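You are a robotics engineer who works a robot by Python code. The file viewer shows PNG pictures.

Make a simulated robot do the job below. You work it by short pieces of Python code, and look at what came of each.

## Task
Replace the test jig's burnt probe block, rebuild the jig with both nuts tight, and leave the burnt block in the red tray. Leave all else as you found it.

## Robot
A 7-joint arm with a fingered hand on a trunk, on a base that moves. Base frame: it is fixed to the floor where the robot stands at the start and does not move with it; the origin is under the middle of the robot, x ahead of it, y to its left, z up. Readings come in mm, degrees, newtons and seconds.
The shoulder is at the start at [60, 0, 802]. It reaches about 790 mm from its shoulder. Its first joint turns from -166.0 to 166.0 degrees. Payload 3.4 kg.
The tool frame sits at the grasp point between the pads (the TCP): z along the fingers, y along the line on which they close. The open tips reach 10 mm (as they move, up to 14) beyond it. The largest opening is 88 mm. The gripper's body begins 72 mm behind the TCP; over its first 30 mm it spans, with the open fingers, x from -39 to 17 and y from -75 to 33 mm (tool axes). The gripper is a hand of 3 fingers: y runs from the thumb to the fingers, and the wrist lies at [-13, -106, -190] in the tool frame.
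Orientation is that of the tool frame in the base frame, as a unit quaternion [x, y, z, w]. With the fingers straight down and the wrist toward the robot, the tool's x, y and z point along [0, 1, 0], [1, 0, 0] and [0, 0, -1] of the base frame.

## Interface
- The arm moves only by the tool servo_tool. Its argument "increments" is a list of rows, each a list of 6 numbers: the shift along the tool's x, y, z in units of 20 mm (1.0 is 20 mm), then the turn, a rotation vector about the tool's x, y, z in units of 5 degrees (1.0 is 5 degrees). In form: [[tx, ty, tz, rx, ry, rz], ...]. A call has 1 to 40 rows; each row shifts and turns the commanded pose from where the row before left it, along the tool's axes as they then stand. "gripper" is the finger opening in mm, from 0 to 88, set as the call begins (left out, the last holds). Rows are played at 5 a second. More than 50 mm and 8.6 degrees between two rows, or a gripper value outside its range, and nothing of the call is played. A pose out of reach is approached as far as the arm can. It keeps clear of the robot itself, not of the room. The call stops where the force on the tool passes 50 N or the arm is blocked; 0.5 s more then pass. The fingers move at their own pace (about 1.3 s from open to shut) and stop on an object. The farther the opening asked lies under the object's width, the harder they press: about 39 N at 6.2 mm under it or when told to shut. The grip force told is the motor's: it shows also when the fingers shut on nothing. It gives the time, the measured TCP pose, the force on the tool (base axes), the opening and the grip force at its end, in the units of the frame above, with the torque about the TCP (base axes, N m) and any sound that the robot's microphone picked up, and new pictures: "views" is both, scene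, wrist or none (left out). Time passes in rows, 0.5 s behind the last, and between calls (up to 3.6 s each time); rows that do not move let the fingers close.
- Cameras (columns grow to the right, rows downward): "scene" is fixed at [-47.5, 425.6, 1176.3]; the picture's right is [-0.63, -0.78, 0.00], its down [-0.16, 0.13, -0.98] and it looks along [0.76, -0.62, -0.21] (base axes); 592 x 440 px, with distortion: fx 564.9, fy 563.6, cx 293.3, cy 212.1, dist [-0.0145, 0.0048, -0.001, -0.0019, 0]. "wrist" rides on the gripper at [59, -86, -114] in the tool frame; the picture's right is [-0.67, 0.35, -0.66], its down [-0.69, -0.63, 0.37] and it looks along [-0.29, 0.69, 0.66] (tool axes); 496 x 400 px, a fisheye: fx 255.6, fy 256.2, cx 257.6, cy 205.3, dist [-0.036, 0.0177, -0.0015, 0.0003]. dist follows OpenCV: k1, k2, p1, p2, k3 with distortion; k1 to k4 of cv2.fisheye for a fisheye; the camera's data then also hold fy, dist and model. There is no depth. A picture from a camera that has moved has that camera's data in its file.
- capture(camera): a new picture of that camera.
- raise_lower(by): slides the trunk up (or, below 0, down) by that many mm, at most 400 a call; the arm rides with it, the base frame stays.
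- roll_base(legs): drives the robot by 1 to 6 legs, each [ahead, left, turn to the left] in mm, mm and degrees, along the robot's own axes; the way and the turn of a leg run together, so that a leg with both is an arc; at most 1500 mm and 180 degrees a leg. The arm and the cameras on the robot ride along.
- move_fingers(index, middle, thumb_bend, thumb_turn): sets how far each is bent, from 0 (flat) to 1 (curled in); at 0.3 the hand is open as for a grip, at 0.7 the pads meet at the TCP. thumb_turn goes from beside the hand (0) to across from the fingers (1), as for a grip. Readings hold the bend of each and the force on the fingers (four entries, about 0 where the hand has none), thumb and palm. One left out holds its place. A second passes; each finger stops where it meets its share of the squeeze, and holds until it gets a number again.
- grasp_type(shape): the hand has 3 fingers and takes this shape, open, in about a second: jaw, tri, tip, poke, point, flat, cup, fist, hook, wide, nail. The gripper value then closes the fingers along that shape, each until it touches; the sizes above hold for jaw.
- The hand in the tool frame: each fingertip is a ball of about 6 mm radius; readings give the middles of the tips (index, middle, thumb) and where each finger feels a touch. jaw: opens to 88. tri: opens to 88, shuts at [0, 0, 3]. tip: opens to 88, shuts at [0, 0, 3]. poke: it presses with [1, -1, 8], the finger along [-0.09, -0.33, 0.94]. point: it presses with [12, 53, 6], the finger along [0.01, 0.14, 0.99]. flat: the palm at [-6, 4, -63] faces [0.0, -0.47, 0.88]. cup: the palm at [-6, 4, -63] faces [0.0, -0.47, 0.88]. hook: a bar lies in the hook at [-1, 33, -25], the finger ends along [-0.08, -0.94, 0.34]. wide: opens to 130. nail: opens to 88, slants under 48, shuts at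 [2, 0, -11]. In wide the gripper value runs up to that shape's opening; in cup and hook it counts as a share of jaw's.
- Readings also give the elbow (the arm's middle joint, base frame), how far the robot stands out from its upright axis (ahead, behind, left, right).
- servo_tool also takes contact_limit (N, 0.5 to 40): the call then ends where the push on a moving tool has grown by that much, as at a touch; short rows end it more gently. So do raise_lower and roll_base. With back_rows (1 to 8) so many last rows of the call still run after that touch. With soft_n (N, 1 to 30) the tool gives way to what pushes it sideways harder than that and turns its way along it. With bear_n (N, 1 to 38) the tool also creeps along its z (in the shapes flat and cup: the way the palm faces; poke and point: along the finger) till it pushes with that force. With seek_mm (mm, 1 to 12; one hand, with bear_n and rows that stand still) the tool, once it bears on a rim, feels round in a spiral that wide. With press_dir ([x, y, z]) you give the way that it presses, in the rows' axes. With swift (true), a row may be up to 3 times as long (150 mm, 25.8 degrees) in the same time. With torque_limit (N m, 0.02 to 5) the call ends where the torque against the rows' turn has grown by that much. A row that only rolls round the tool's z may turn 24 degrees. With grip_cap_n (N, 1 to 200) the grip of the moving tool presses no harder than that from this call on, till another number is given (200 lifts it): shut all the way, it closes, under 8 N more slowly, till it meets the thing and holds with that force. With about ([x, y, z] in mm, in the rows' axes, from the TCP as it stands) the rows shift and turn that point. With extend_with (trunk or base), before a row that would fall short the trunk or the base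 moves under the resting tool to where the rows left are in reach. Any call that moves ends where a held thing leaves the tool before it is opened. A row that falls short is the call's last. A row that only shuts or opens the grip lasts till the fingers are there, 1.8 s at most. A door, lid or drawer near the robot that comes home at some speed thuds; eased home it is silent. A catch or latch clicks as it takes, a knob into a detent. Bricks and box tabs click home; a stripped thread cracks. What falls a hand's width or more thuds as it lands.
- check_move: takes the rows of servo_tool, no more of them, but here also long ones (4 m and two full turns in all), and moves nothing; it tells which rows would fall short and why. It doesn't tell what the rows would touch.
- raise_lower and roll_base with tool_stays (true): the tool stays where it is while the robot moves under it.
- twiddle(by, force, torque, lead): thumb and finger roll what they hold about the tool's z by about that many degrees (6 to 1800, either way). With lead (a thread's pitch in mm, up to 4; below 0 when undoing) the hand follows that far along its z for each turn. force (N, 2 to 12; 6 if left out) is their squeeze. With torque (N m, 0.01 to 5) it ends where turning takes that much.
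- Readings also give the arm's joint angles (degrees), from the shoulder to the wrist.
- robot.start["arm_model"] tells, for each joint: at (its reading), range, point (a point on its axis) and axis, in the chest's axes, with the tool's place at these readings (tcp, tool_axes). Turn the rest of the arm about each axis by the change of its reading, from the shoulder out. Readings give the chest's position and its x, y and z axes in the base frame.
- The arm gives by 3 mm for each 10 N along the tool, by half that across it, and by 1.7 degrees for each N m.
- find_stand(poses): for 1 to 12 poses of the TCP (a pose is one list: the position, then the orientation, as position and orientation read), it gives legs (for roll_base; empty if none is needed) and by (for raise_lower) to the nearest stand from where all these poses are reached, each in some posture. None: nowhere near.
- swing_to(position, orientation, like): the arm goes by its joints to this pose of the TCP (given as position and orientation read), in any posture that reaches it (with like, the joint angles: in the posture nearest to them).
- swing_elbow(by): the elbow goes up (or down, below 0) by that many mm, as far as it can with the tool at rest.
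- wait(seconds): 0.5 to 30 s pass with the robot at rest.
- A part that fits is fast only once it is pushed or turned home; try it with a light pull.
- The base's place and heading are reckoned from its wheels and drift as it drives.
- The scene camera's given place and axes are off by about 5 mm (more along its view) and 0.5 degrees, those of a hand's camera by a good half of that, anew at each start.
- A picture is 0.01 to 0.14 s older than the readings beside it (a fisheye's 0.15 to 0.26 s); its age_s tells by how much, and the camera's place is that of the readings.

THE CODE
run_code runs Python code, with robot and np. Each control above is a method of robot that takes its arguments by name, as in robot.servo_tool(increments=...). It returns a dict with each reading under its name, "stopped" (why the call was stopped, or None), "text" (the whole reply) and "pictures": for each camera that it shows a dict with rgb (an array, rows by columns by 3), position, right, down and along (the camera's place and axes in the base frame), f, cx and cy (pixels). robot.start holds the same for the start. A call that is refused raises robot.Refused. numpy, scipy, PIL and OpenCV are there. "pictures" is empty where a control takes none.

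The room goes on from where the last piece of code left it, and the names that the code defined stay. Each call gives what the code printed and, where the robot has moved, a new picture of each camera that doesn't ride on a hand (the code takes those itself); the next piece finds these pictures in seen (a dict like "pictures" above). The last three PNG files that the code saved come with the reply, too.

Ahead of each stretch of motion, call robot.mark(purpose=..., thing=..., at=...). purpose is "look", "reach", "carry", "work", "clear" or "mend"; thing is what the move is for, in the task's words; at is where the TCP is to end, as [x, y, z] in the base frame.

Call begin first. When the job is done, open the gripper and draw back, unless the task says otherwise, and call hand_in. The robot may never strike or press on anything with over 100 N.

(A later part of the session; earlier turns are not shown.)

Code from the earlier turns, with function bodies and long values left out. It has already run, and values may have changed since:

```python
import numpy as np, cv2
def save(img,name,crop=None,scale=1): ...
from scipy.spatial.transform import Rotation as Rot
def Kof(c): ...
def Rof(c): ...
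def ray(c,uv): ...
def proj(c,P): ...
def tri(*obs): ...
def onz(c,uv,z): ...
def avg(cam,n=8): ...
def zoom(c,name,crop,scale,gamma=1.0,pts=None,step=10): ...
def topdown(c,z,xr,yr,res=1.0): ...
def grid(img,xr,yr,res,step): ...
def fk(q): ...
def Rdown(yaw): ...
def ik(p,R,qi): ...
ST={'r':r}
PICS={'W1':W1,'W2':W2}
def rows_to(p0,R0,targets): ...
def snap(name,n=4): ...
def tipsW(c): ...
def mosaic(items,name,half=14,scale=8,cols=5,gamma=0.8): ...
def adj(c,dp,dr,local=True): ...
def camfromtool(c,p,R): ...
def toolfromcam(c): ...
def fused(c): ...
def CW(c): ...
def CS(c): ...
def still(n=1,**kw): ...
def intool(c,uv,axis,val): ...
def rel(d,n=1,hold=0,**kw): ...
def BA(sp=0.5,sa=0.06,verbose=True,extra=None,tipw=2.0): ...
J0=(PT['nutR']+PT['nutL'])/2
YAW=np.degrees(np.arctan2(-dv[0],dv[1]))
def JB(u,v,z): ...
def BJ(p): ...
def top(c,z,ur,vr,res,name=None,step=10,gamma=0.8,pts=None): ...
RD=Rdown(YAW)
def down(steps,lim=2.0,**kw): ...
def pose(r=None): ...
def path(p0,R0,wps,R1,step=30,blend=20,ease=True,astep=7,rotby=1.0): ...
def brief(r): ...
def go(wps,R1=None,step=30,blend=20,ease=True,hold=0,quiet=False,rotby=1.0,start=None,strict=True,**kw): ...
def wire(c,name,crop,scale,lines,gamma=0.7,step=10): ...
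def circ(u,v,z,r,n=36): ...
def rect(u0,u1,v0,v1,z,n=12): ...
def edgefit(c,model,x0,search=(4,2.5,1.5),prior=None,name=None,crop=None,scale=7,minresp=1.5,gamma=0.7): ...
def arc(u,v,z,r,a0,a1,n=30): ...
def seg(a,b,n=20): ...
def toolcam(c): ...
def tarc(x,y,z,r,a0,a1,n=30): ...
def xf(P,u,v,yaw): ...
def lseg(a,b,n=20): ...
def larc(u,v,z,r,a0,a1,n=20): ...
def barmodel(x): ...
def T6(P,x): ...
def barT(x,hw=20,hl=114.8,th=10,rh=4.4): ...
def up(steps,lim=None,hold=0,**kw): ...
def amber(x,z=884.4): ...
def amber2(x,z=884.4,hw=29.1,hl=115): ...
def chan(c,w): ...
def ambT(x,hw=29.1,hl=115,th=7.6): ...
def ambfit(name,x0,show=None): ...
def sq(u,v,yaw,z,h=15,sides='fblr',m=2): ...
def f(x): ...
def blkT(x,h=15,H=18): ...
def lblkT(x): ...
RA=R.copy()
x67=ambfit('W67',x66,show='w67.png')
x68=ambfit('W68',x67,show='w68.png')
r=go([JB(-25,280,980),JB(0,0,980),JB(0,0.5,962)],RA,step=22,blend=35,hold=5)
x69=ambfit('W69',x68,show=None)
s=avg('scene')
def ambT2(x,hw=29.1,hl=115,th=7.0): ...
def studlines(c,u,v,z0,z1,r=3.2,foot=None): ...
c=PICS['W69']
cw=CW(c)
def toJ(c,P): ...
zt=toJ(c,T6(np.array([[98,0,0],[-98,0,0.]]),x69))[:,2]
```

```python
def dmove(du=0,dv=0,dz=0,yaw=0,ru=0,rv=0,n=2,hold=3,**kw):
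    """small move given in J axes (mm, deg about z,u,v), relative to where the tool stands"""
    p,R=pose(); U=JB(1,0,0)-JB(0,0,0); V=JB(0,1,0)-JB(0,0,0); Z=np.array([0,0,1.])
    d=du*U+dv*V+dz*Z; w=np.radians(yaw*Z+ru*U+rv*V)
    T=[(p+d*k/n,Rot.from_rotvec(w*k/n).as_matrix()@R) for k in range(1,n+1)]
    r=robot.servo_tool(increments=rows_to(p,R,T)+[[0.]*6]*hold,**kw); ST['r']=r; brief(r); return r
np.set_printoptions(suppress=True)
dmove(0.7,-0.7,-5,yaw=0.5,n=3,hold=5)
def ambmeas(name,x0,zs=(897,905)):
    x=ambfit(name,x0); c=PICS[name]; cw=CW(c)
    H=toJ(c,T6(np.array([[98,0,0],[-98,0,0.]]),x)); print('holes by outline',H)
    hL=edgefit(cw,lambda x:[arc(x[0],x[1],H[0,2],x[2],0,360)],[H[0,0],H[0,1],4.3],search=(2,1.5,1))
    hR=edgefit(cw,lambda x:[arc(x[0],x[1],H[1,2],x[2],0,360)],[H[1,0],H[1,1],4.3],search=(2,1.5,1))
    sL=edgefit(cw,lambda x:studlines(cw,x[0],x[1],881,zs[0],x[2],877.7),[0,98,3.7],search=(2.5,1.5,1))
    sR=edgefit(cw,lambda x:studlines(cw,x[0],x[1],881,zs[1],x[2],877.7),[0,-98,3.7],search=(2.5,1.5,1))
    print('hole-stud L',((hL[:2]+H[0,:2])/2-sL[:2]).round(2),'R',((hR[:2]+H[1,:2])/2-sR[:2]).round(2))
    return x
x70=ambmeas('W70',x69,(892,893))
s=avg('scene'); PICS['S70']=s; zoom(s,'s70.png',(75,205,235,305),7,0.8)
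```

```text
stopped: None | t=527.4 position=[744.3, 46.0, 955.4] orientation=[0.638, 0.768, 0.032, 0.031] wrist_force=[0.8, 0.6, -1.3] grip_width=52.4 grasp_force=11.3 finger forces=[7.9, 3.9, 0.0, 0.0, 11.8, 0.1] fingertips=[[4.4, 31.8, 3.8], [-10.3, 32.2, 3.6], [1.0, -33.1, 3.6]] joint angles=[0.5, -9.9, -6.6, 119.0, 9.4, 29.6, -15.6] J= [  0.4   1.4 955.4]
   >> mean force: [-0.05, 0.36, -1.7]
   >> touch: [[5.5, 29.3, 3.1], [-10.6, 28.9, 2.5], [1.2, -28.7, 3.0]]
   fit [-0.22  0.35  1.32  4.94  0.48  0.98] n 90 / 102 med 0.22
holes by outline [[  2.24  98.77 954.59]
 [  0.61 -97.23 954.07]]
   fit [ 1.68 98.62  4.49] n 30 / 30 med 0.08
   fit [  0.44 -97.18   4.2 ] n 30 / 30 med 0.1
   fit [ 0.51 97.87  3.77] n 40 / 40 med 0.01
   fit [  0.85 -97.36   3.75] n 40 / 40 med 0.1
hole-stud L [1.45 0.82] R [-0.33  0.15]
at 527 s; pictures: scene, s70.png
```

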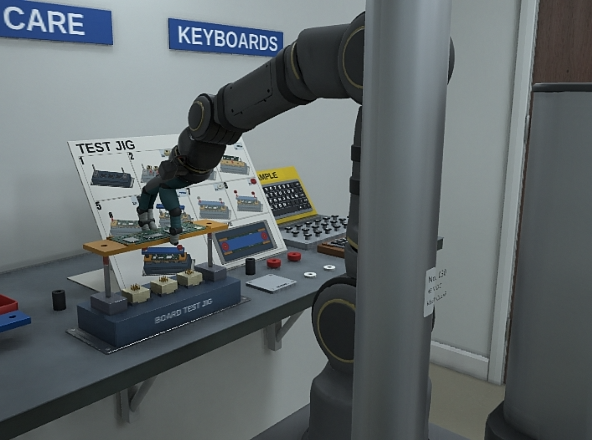

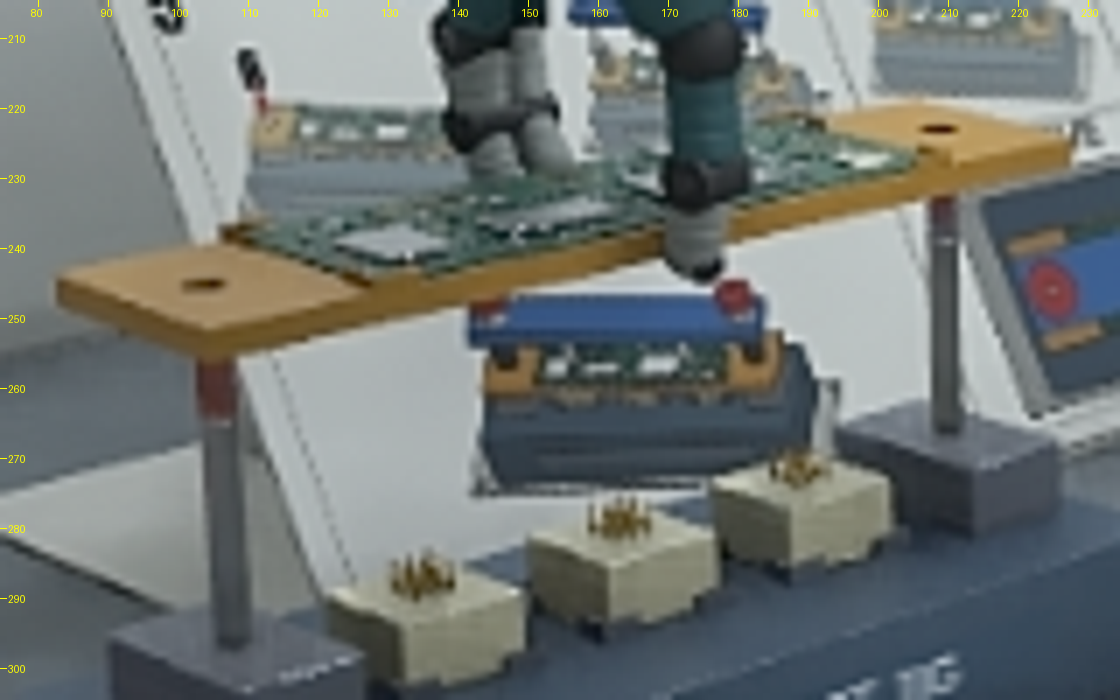

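```python
XS=[]
x=x70
for i in range(6):
    r=robot.wait(seconds=0.5+0.1*(i%3)); ST['r']=r
    x=ambfit('tmp',x); XS.append(x); print(r['t'],r['grip_width'],r['finger forces'])
XS=np.array(XS); print(XS.mean(0).round(2),XS.std(0).round(2))
x71=ambmeas('W71',x,(892,893))
```

```text
fit [-0.27  0.43  1.18  4.64 -0.22  0.08] n 90 / 102 med 0.22
527.9 52.5 [7.9, 3.8, 0.1, 0.0, 11.7, 0.0]
   fit [-0.44  0.38  1.1   4.76 -0.06 -0.03] n 91 / 102 med 0.21
528.5 52.5 [8.0, 3.8, 0.0, 0.0, 11.7, 0.1]
   fit [-0.38  0.37  1.09  4.65 -0.11  0.  ] n 91 / 102 med 0.21
529.2 52.5 [7.9, 3.8, 0.0, 0.0, 11.7, 0.0]
   fit [-0.39  0.34  1.05  4.72 -0.1   0.01] n 91 / 102 med 0.21
529.7 52.5 [8.0, 3.8, 0.0, 0.0, 11.7, 0.0]
   fit [-0.11  0.47  1.25  4.79 -0.03  0.39] n 89 / 102 med 0.21
530.3 52.2 [8.0, 3.8, 0.1, 0.0, 11.8, 0.0]
   fit [-0.03  0.41  1.07  4.96  0.1   0.79] n 87 / 102 med 0.21
531.0 52.2 [8.1, 3.7, 0.0, 0.0, 11.7, 0.1]
[-0.27  0.4   1.12  4.75 -0.07  0.21] [0.15 0.04 0.07 0.11 0.1  0.3 ]
   fit [ 0.15  0.49  1.21  4.9  -0.03  0.87] n 90 / 102 med 0.22
holes by outline [[  2.23  99.13 953.82]
 [  0.87 -96.86 955.09]]
   fit [ 1.64 98.96  4.49] n 30 / 30 med 0.09
   fit [  0.59 -96.6    4.22] n 30 / 30 med 0.08
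   fit [ 0.56 97.91  3.78] n 40 / 40 med 0.01
   fit [  0.85 -97.43   3.74] n 40 / 40 med 0.09
hole-stud L [1.37 1.14] R [-0.12  0.7 ]
at 531 s; pictures: scene
```

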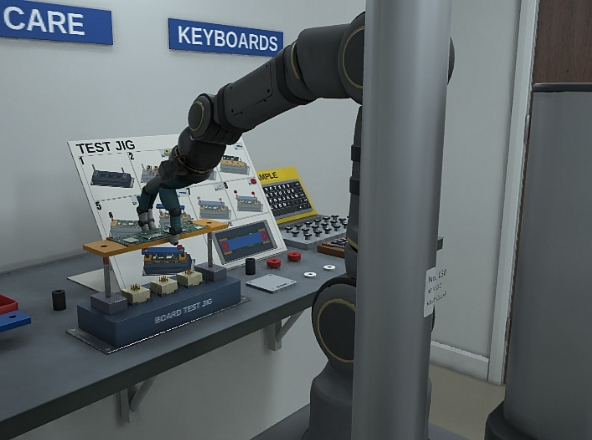

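```python
dmove(-0.6,-0.5,-2.5,n=1,hold=0)
dmove(0,0,-7.5,n=6,hold=3,contact_limit=1.5)
x72=ambfit('W72',x71); c=PICS['W72']
print(toJ(c,T6(np.array([[98,0,0],[-98,0,0.]]),x72)))
zoom(c,'w72.png',(40,80,360,380),3.5,0.7)
s=avg('scene'); PICS['S72']=s; zoom(s,'s72.png',(75,205,235,305),7,0.8)
```

```text
stopped: None | t=531.7 position=[742.0, 45.5, 954.1] orientation=[0.638, 0.769, 0.032, 0.03] wrist_force=[-0.3, 0.1, -1.9] grip_width=52.2 grasp_force=12.0 finger forces=[8.1, 3.7, 0.0, 0.0, 11.7, 0.0] fingertips=[[4.4, 31.8, 3.8], [-8.4, 33.4, 2.7], [1.5, -32.7, 3.3]] joint angles=[0.5, -10.1, -6.7, 119.4, 9.6, 29.3, -15.8] J= [ -2.    1.3 954.1]
   >> touch: [[4.8, 29.3, 3.7], [-8.4, 29.3, 3.5], [2.0, -28.8, 2.6]]
stopped: None | t=533.7 position=[743.3, 45.9, 946.2] orientation=[0.639, 0.768, 0.032, 0.03] wrist_force=[0.7, -0.3, -1.8] grip_width=52.2 grasp_force=12.1 finger forces=[8.2, 4.0, 0.0, 0.0, 11.2, 0.0] fingertips=[[4.4, 31.8, 3.8], [-8.4, 33.4, 2.7], [1.5, -32.7, 3.3]] joint angles=[0.3, -9.7, -7.0, 120.6, 10.2, 27.8, -16.6] J= [ -0.6   1.4 946.2]
   >> mean force: [0.96, 0.07, -1.12]
   >> touch: [[4.6, 29.1, 2.7], [-8.9, 29.2, 3.2], [0.3, -29.0, 2.8]]
   fit [-0.59  0.59  1.02  4.89  0.99  0.31] n 92 / 102 med 0.17
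[[ -0.17  98.11 946.54]
 [  0.48 -97.88 944.25]]
at 534 s; pictures: scene, w72.png, s72.png
```

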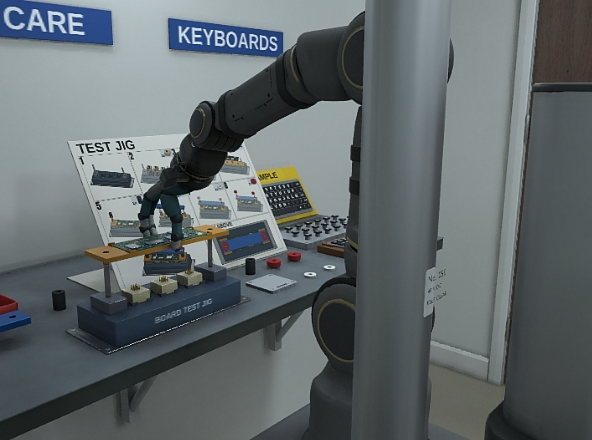

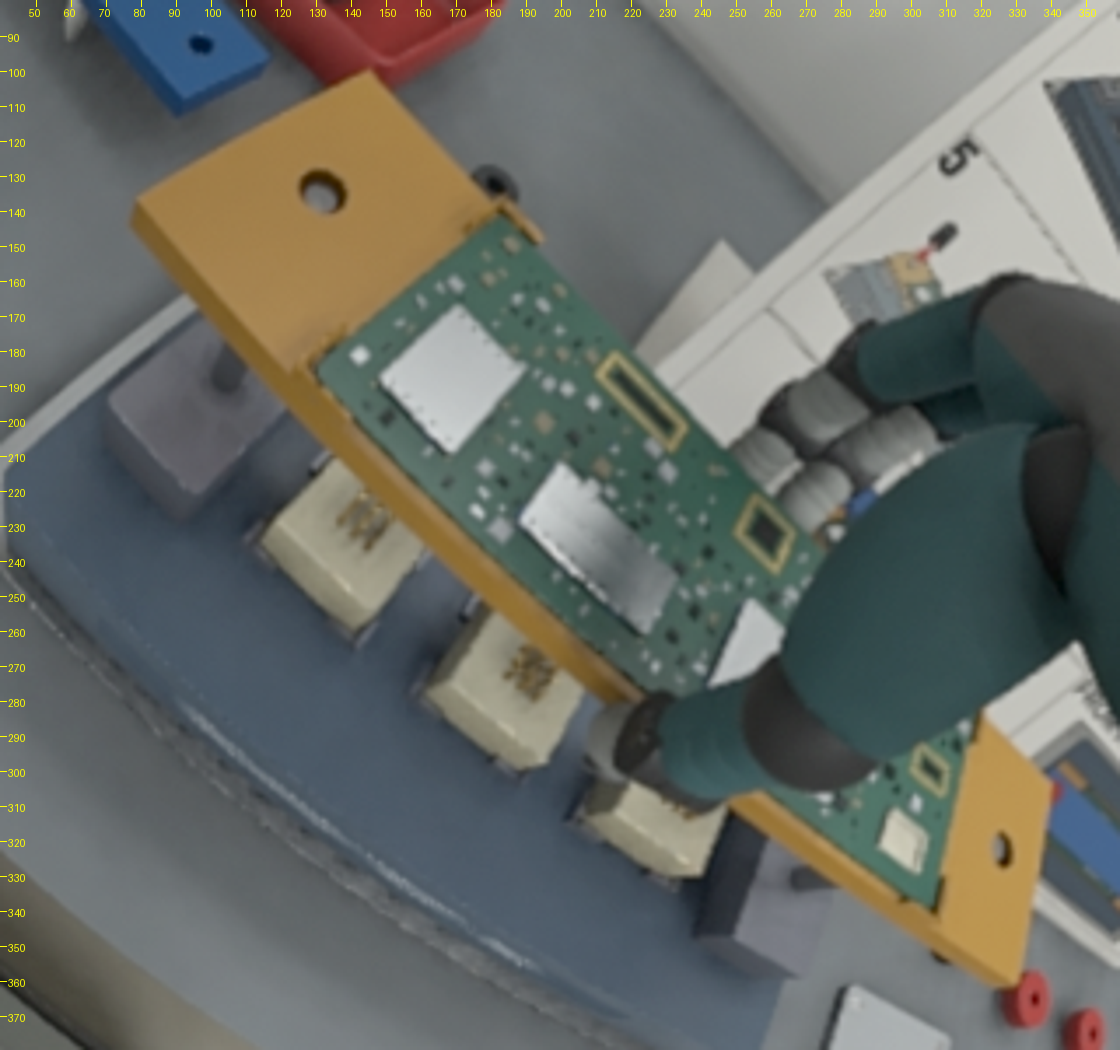

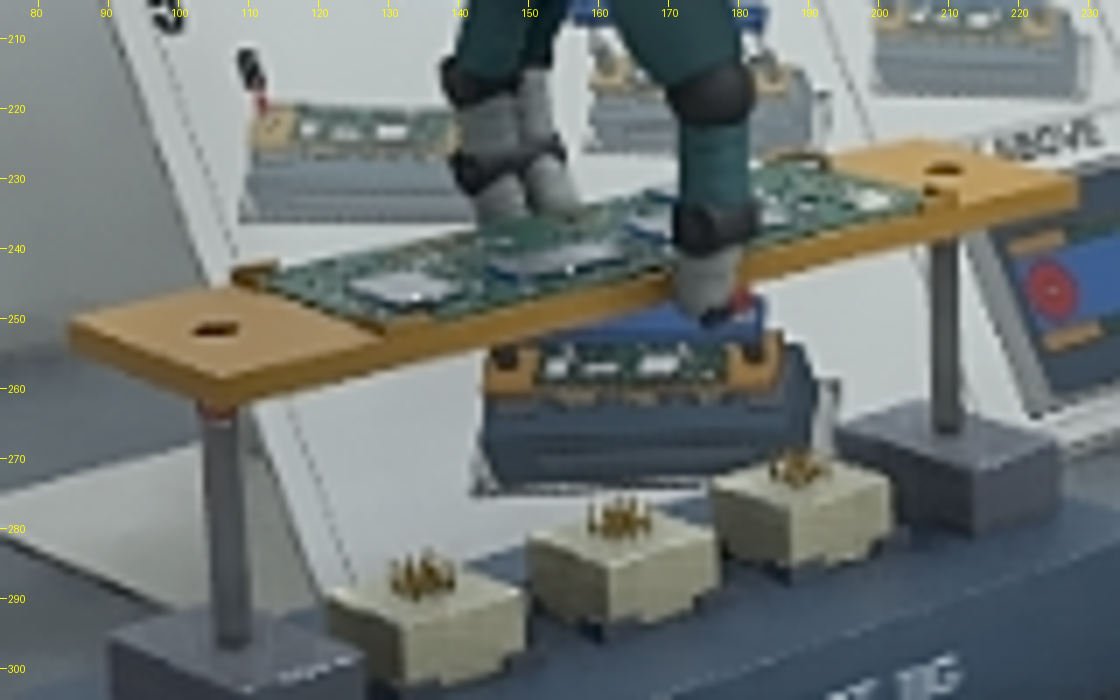

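```python
dmove(0.7,0.2,-24,n=8,hold=3,contact_limit=2.0)
x73=ambfit('W73',x72); c=PICS['W73']
print(toJ(c,T6(np.array([[98,0,0],[-98,0,0.]]),x73)))
zoom(c,'w73.png',(40,80,360,380),3.5,0.7)
```

```text
stopped: stopped in row 6: the force on the tool changed by as much as was asked; the commanded pose now lies on the row's line, as far along as the tool got | t=535.3 position=[743.1, 45.3, 935.8] orientation=[0.639, 0.768, 0.031, 0.03] wrist_force=[0.0, 0.1, -0.9] grip_width=52.1 grasp_force=11.5 finger forces=[7.9, 3.8, 0.0, 0.1, 11.8, 0.0] fingertips=[[4.4, 31.8, 3.8], [-8.4, 33.4, 2.7], [1.0, -33.3, 2.3]] joint angles=[0.0, -8.9, -7.4, 121.9, 11.1, 25.8, -17.6] J= [ -0.9   0.9 935.8]
   >> touch: [[4.5, 28.8, 3.2], [-9.2, 29.0, 2.1], [1.2, -29.2, 2.6]]
   fit [-0.95  0.21  0.53  4.85  0.85  0.13] n 92 / 102 med 0.19
[[ -1.34  97.22 936.17]
 [ -0.13 -98.77 934.54]]
at 535 s; pictures: scene, w73.png
```

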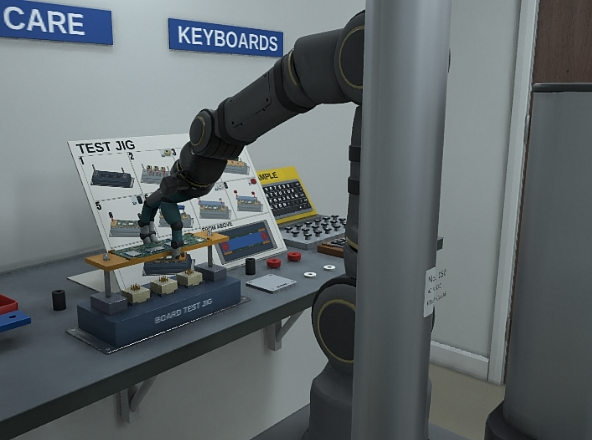

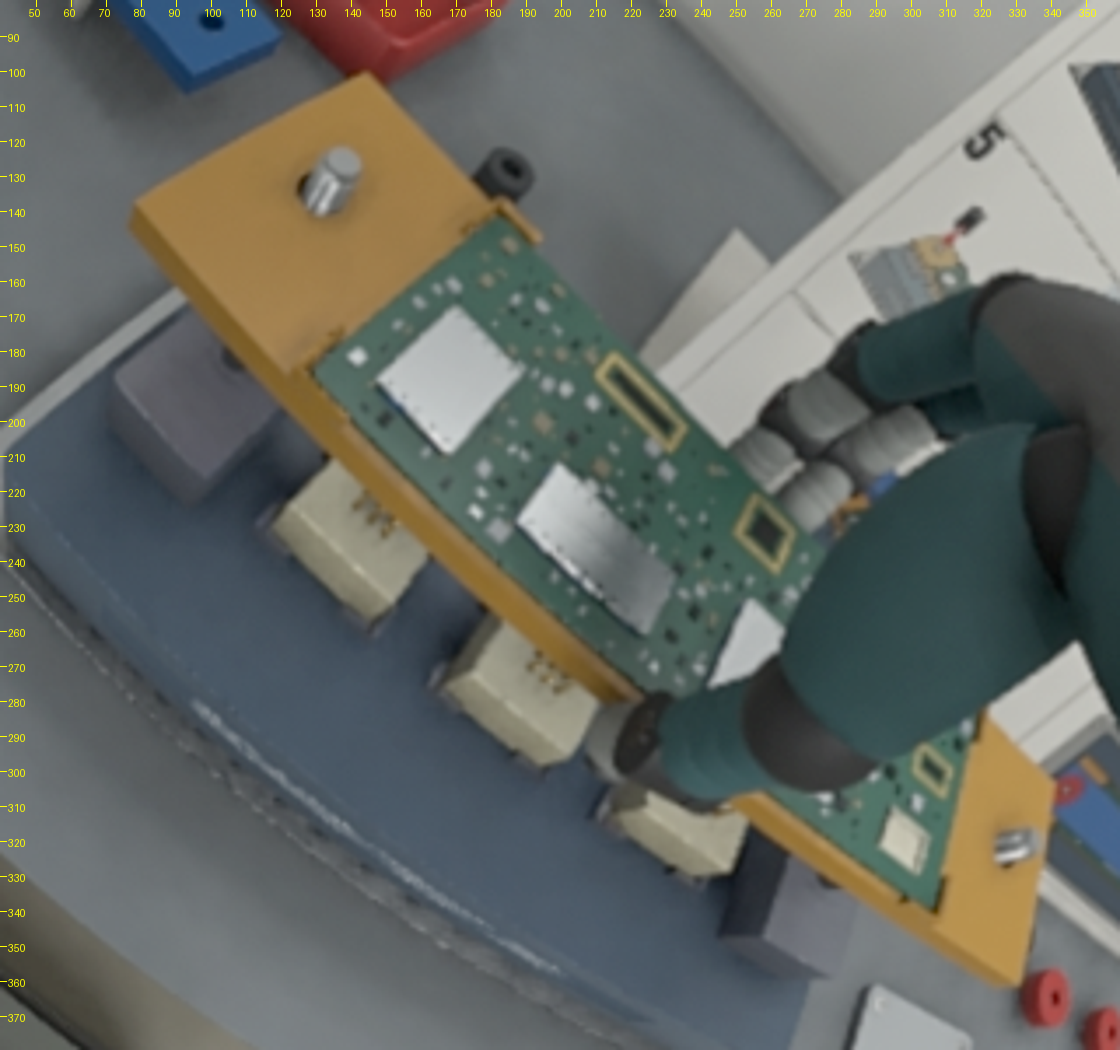

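```python
c=PICS['W73']; cw=CW(c)
tL=edgefit(cw,lambda x:[arc(x[0],x[1],943,x[2],0,360)],[0,98,3.1],search=(2,1.5,1))
tR=edgefit(cw,lambda x:[arc(x[0],x[1],943,x[2],0,360)],[0,-98,3.1],search=(2,1.5,1))
H=toJ(c,T6(np.array([[98,0,0],[-98,0,0.]]),x73))
wire(cw,'a.png',(115,112,152,149),22,[arc(tL[0],tL[1],943,tL[2],0,360),arc(H[0,0],H[0,1],H[0,2],4.4,0,360),arc(tL[0],tL[1],H[0,2],3.2,0,360)])
wire(cw,'b.png',(312,303,349,340),22,[arc(tR[0],tR[1],943,tR[2],0,360),arc(H[1,0],H[1,1],H[1,2],4.4,0,360),arc(tR[0],tR[1],H[1,2],3.2,0,360)])
r=robot.wait(seconds=0.8); ST['r']=r; brief(r)
```

```text
fit [ 0.24 97.66  2.96] n 30 / 30 med 0.05
   fit [  0.51 -99.57   3.71] n 23 / 30 med 0.19
stopped: None | t=536.1 position=[743.3, 45.3, 936.1] orientation=[0.638, 0.768, 0.031, 0.031] wrist_force=[0.2, -0.3, -0.9] grip_width=52.1 grasp_force=12.0 finger forces=[7.8, 4.0, 0.1, 0.1, 11.9, 0.1] fingertips=[[4.4, 31.8, 3.8], [-8.4, 33.4, 2.7], [1.0, -33.3, 2.3]] joint angles=[0.0, -8.9, -7.4, 121.9, 11.1, 25.8, -17.6] J= [ -0.8   0.9 936.1]
   >> mean force: [0.13, -0.27, -1.44]
   >> touch: [[5.1, 29.6, 3.2], [-8.3, 28.9, 2.2], [1.3, -28.6, 2.7]]
at 536 s; pictures: scene, a.png, b.png
```

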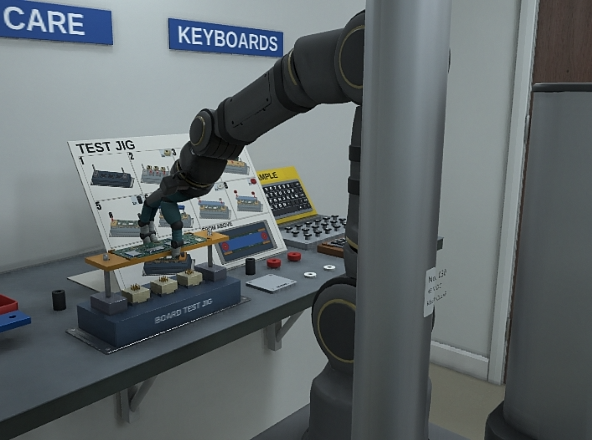

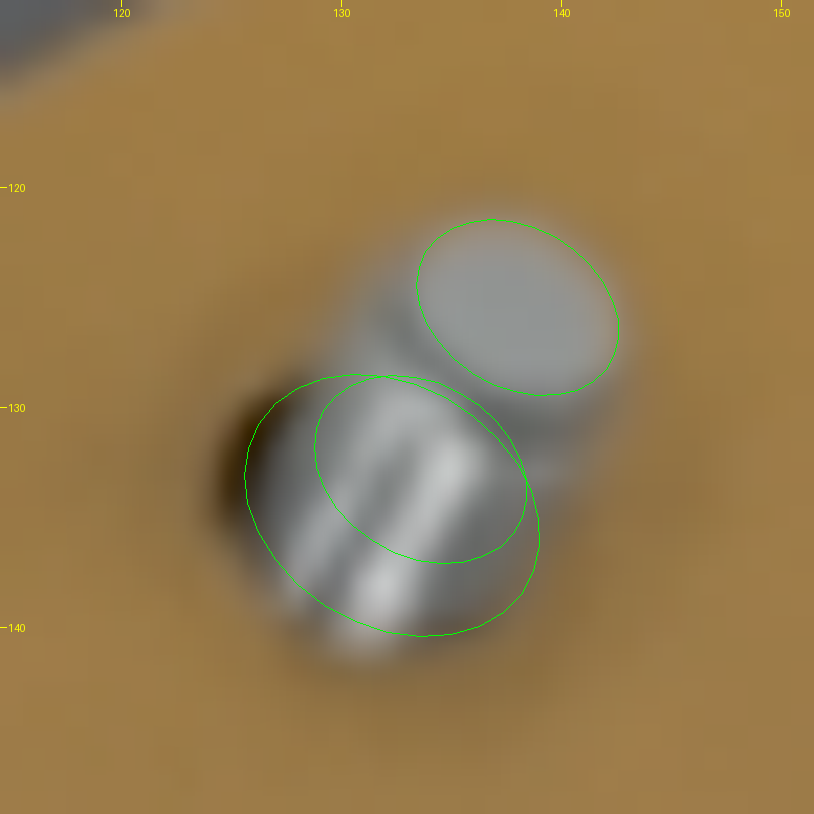

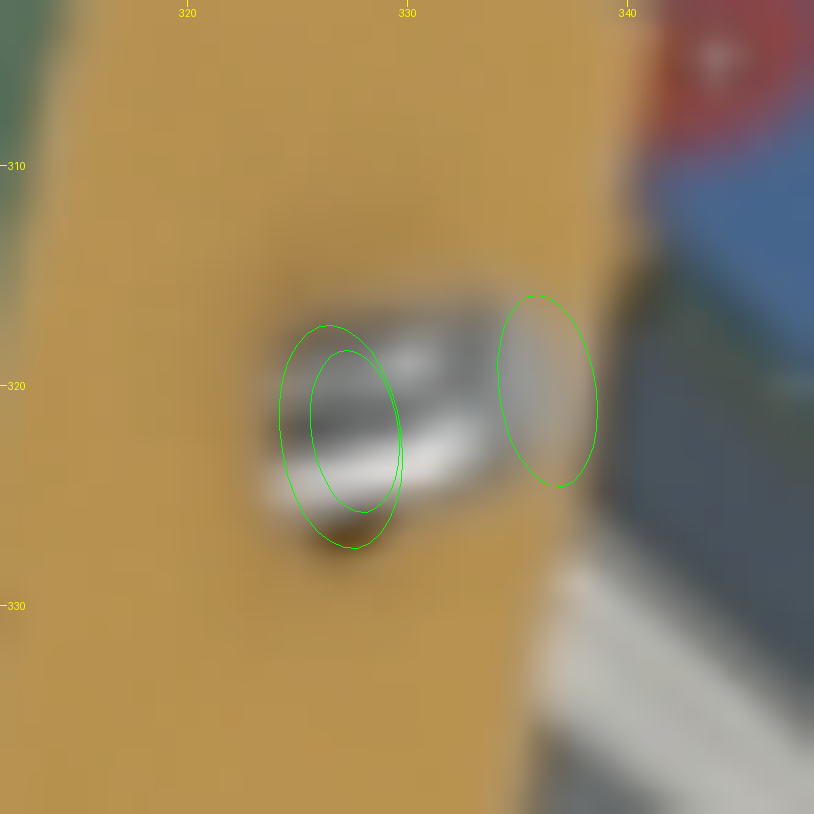

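```python
dmove(0.7,0.0,-2,n=1,hold=0)
dmove(0.2,0.2,-22,n=7,hold=3,contact_limit=3.0)
x74=ambfit('W74',x73); c=PICS['W74']
print(toJ(c,T6(np.array([[98,0,0],[-98,0,0.]]),x74)))
zoom(c,'w74.png',(40,60,380,380),3.3,0.7)
```

```text
stopped: None | t=536.7 position=[744.1, 46.0, 934.9] orientation=[0.638, 0.769, 0.032, 0.03] wrist_force=[0.0, 0.2, -1.6] grip_width=52.1 grasp_force=12.0 finger forces=[7.8, 4.0, 0.1, 0.0, 11.8, 0.0] fingertips=[[4.4, 31.8, 3.8], [-8.4, 33.4, 2.7], [1.0, -33.3, 2.3]] joint angles=[-0.1, -8.6, -7.7, 121.9, 11.6, 25.6, -18.2] J= [  0.2   1.4 934.9]
   >> touch: [[5.3, 29.5, 3.2], [-8.4, 28.8, 3.0], [0.7, -29.3, 3.3]]
stopped: None | t=539.4 position=[743.8, 46.6, 911.5] orientation=[0.639, 0.768, 0.032, 0.031] wrist_force=[0.4, 1.0, -2.1] grip_width=52.1 grasp_force=11.8 finger forces=[7.8, 3.9, 0.1, 0.1, 11.7, 0.1] fingertips=[[4.4, 31.8, 3.8], [-8.4, 33.4, 2.7], [1.0, -33.3, 2.3]] joint angles=[-0.8, -6.9, -8.3, 124.5, 13.9, 21.3, -20.5] J= [ -0.    2.1 911.5]
   >> mean force: [-0.99, -0.38, -0.88]
   >> touch: [[5.1, 28.7, 2.9], [-8.5, 28.3, 2.9], [1.3, -29.0, 3.5]]
   fit [-1.26 -0.37  0.16  5.24 -0.3   0.08] n 92 / 102 med 0.12
[[ -1.05  96.73 910.94]
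 [  0.2  -99.25 913.37]]
at 539 s; pictures: scene, w74.png
```

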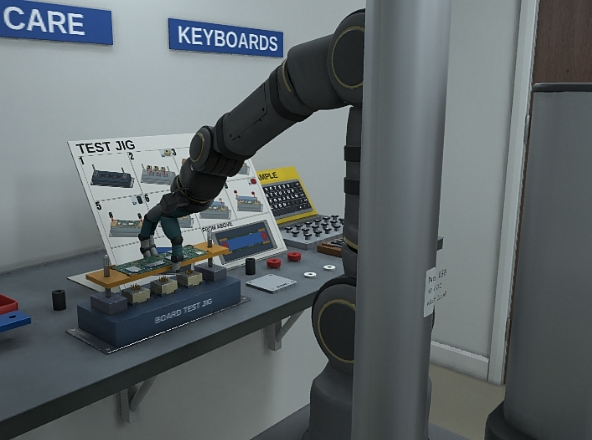

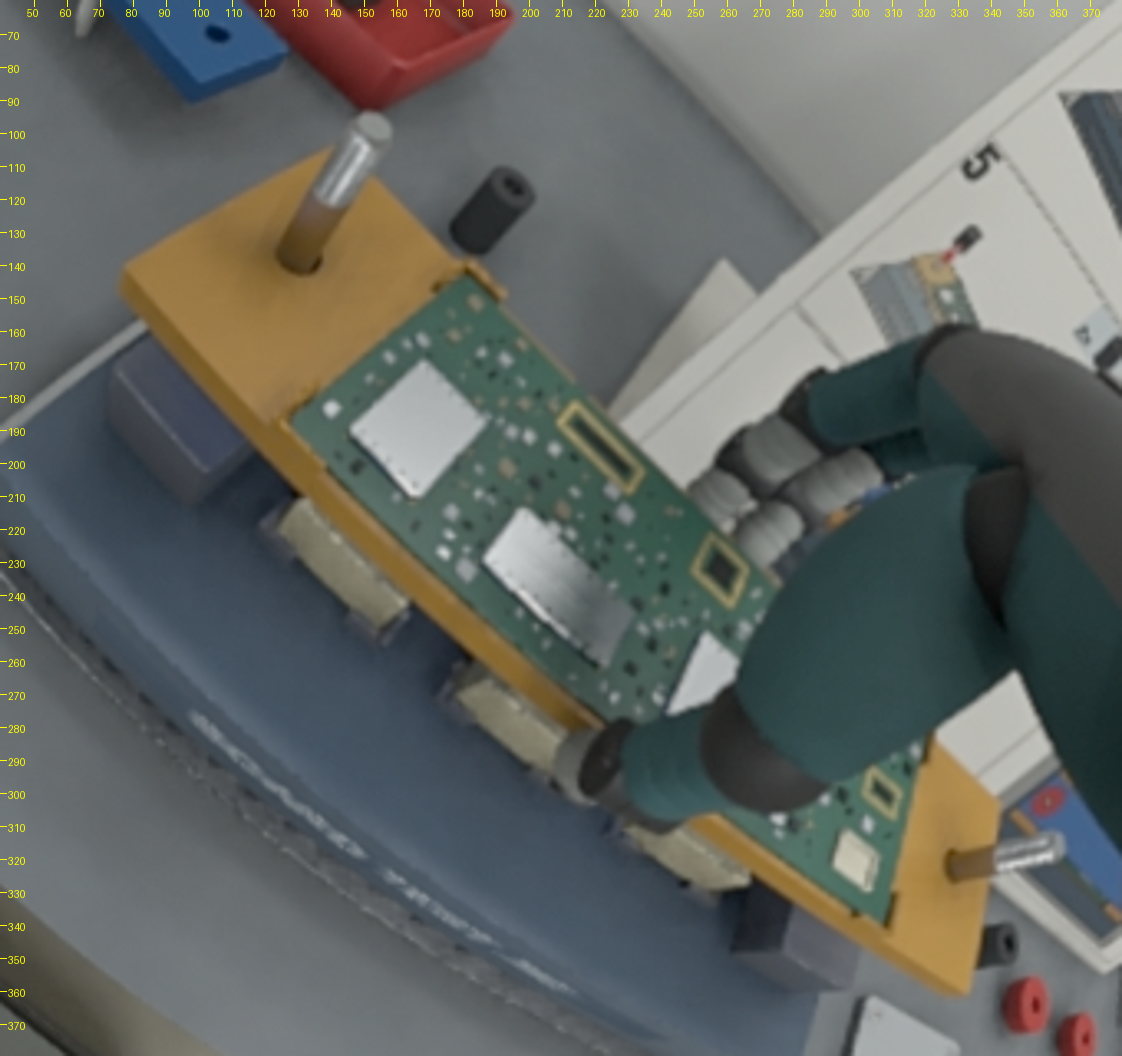

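```python
dmove(-0.5,-0.4,-19,n=6,hold=0,contact_limit=3.0)
if not ST['r']['stopped']:
    dmove(0,0,-11,n=9,hold=3,contact_limit=2.5)
r=robot.wait(seconds=0.6); ST['r']=r; brief(r)
x75=ambfit('W75',x74); c=PICS['W75']
print(toJ(c,T6(np.array([[98,0,0],[-98,0,0.]]),x75)))
zoom(c,'w75.png',(40,60,380,380),3.3,0.7)
s=avg('scene'); PICS['S75']=s; zoom(s,'s75.png',(70,225,245,335),6.5,0.8)
```

```text
stopped: None | t=541.1 position=[744.4, 46.3, 892.4] orientation=[0.639, 0.768, 0.032, 0.031] wrist_force=[0.2, -0.2, -1.1] grip_width=51.6 grasp_force=11.9 finger forces=[7.9, 4.0, 0.0, 0.0, 11.9, 0.1] fingertips=[[4.4, 31.8, 3.8], [-10.1, 32.7, 2.8], [1.0, -33.3, 2.3]] joint angles=[-1.9, -5.1, -9.3, 126.6, 17.2, 17.6, -23.9] J= [  0.5   1.7 892.4]
   >> touch: [[5.9, 28.6, 2.9], [-10.2, 29.1, 3.9], [0.7, -29.4, 2.5]]
stopped: stopped in row 8: the force on the tool changed by as much as was asked; the commanded pose now lies on the row's line, as far along as the tool got | t=543.2 position=[742.2, 46.0, 886.3] orientation=[0.639, 0.768, 0.031, 0.03] wrist_force=[0.3, 0.1, 0.1] grip_width=51.6 grasp_force=12.0 finger forces=[7.8, 4.1, 0.0, 0.1, 12.0, 0.1] fingertips=[[4.4, 31.8, 3.8], [-10.1, 32.7, 2.8], [0.7, -33.3, 1.6]] joint angles=[-2.1, -4.5, -9.6, 127.1, 18.5, 16.6, -25.2] J= [ -1.7   1.7 886.3]
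   >> touch: [[5.5, 29.2, 2.2], [-10.1, 29.0, 2.5], [-0.5, -29.0, 2.8]]
stopped: None | t=543.9 position=[743.6, 48.0, 886.1] orientation=[0.64, 0.767, 0.032, 0.031] wrist_force=[-0.3, -1.1, -0.1] grip_width=51.6 grasp_force=11.6 finger forces=[7.7, 4.0, 0.0, 0.0, 12.0, 0.0] fingertips=[[4.4, 31.8, 3.8], [-10.1, 32.7, 2.8], [0.7, -33.3, 1.6]] joint angles=[-2.2, -4.4, -9.5, 127.1, 18.2, 16.5, -24.8] J= [  0.    3.5 886.1]
   >> mean force: [-0.42, -0.24, -0.65]
   >> touch: [[5.2, 28.5, 2.5], [-10.3, 29.5, 3.6], [-0.2, -29.4, 3.0]]
   fit [-1.05 -0.01  1.2   4.49  0.61  0.36] n 98 / 102 med 0.1
[[  0.7   99.18 885.1 ]
 [  0.74 -96.82 884.27]]
at 544 s; pictures: scene, w75.png, s75.png
```

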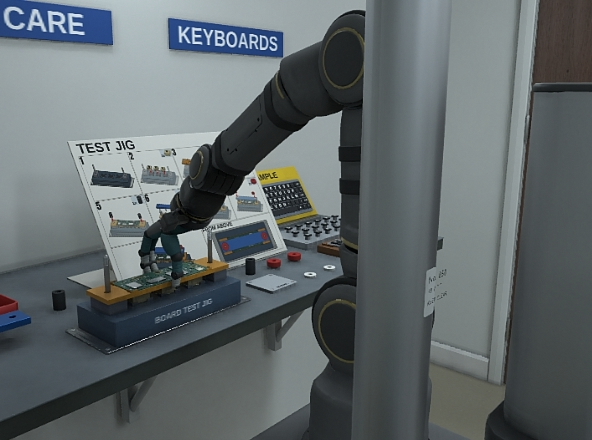

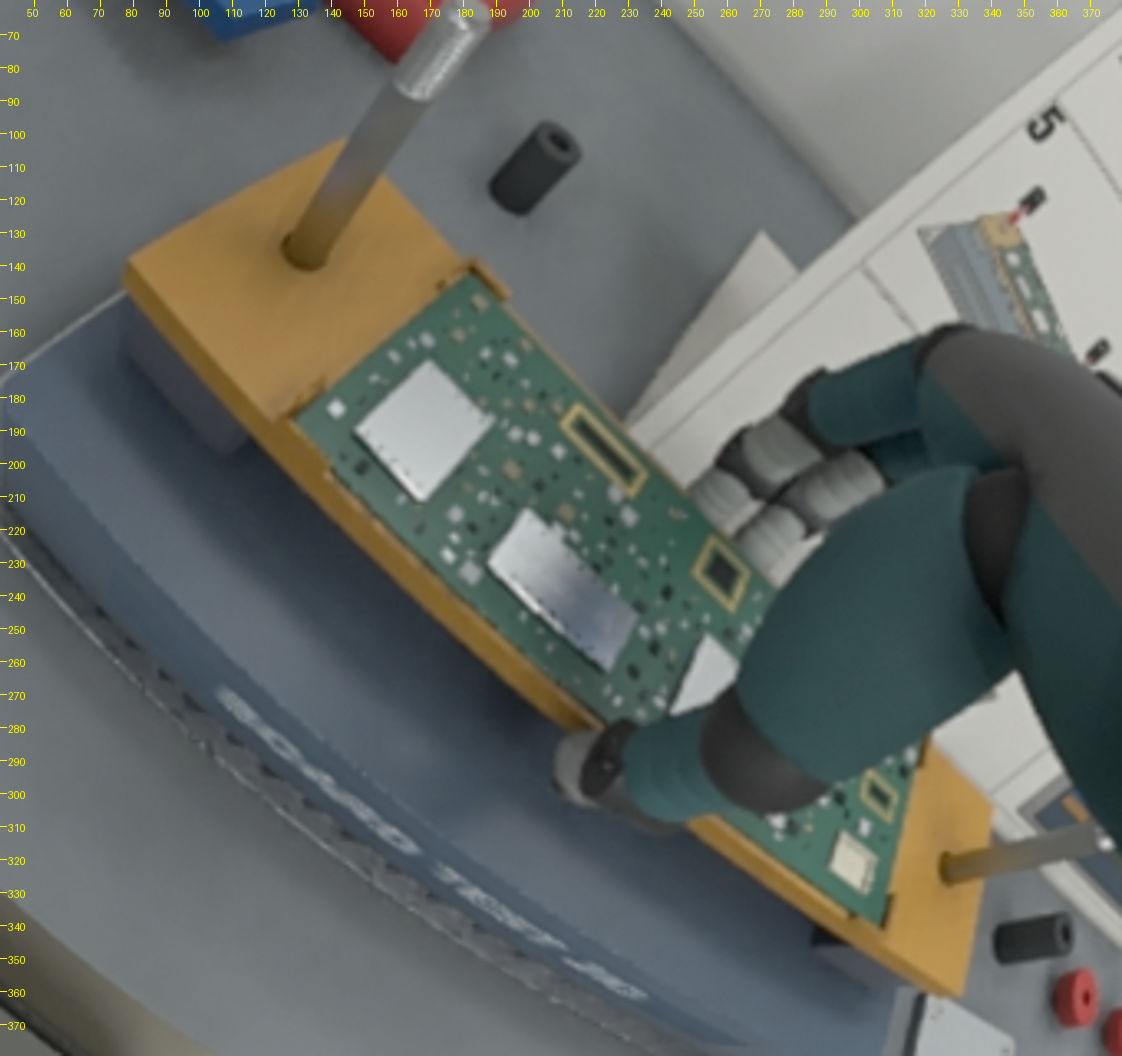

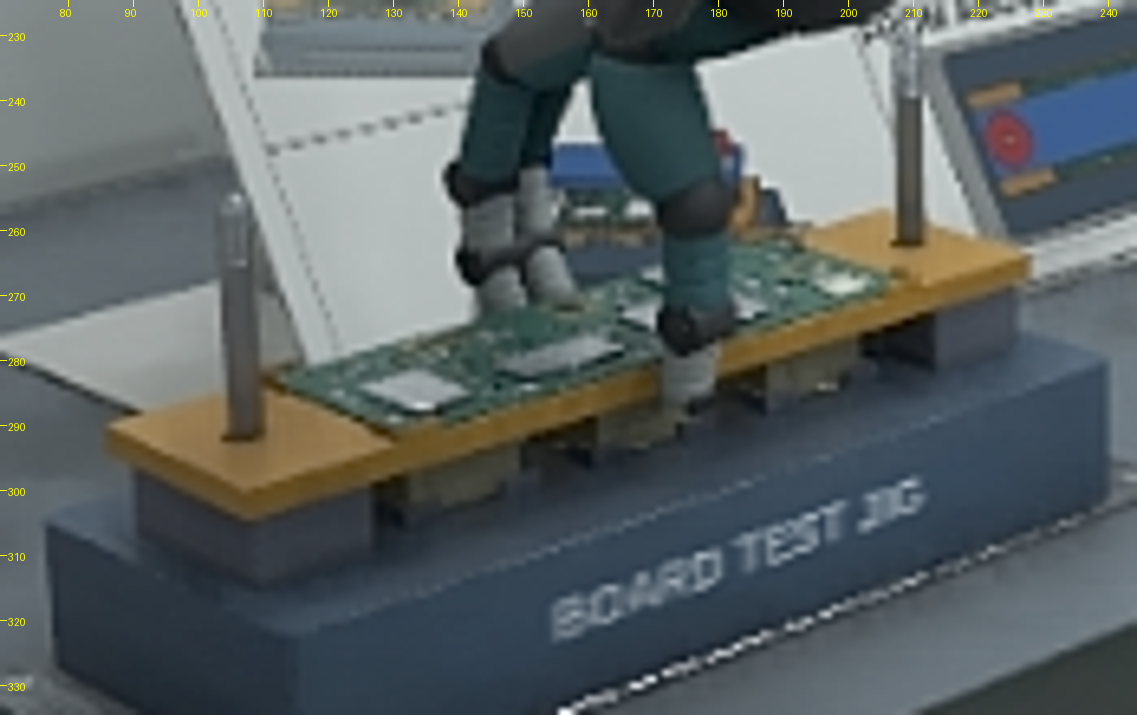

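```python
robot.mark(purpose='clear',thing='amber plate',at=JB(0,3,915).tolist())
r=robot.grasp_type(shape='tri'); ST['r']=r; brief(r)
p,R=pose(); j=BJ(p)
r=go([JB(j[0],j[1],920)],R,step=20,ease=False,hold=0,strict=False)
c=snap('W76')
robot.mark(purpose='reach',thing='left spacer',at=JB(150,100,847).tolist())
r=go([JB(0,10,985),JB(70,95,985),JB(150,100,940),JB(150,100,876)],RD,step=28,blend=35,hold=3,gripper=40,grip_cap_n=8)
c=snap('W77'); zoom(c,'w77.png',(0,0,496,400),2.2,0.7)
zoom(PICS['W76'],'w76.png',(40,60,380,380),3.3,0.7)
s=avg('scene'); PICS['S77']=s; zoom(s,'s77.png',(0,215,245,365),4.5,0.8)
```

```text
stopped: None | t=544.8 position=[743.9, 47.8, 885.9] orientation=[0.639, 0.768, 0.032, 0.031] wrist_force=[0.0, 0.7, -0.4] grip_width=81.4 grasp_force=0.0 finger forces=[0.0, 0.0, 0.1, 0.0, 0.1, 0.0] fingertips=[[7.2, 47.7, 2.4], [-7.3, 49.3, 3.6], [0.6, -46.7, 2.1]] joint angles=[-2.2, -4.4, -9.6, 127.1, 18.6, 16.5, -25.2] J= [  0.3   3.2 885.9]
stopped: None | t=545.7 position=[744.4, 46.6, 919.6] orientation=[0.639, 0.768, 0.032, 0.031] wrist_force=[0.3, -0.1, 0.2] grip_width=80.4 grasp_force=0.0 finger forces=[0.1, 0.0, 0.0, 0.2, 0.0, 0.0] fingertips=[[7.5, 49.9, 2.3], [-6.9, 49.9, 3.8], [0.6, -50.0, 1.8]] joint angles=[-0.6, -7.6, -7.8, 123.5, 12.3, 22.9, -18.8] J= [  0.6   1.9 919.6]
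   err [-0.4 -0.6  0.1] ang [-0.02 -0.    0.02] J [  0.4   1.6 920.1]
stopped: None | t=549.7 position=[873.3, 165.8, 876.4] orientation=[0.644, 0.765, 0.0, -0.003] wrist_force=[-0.4, 0.6, -0.7] grip_width=40.0 grasp_force=0.1 finger forces=[0.0, 0.1, 0.0, 0.0, 0.0, 0.1] fingertips=[[7.1, 25.8, 2.7], [-7.1, 26.2, 3.6], [-0.3, -26.9, 1.6]] joint angles=[-5.6, 29.3, 2.5, 83.2, -9.3, 31.1, 13.0] J= [148.2  96.9 876.4]
   >> mean force: [0.07, -0.19, -0.03]
   err [-1.2 -3.1  0.4] ang [ 0.26  0.22 -0.21] J [148.3  97.2 876.4]
at 550 s; pictures: scene, w77.png, w76.png, s77.png
```

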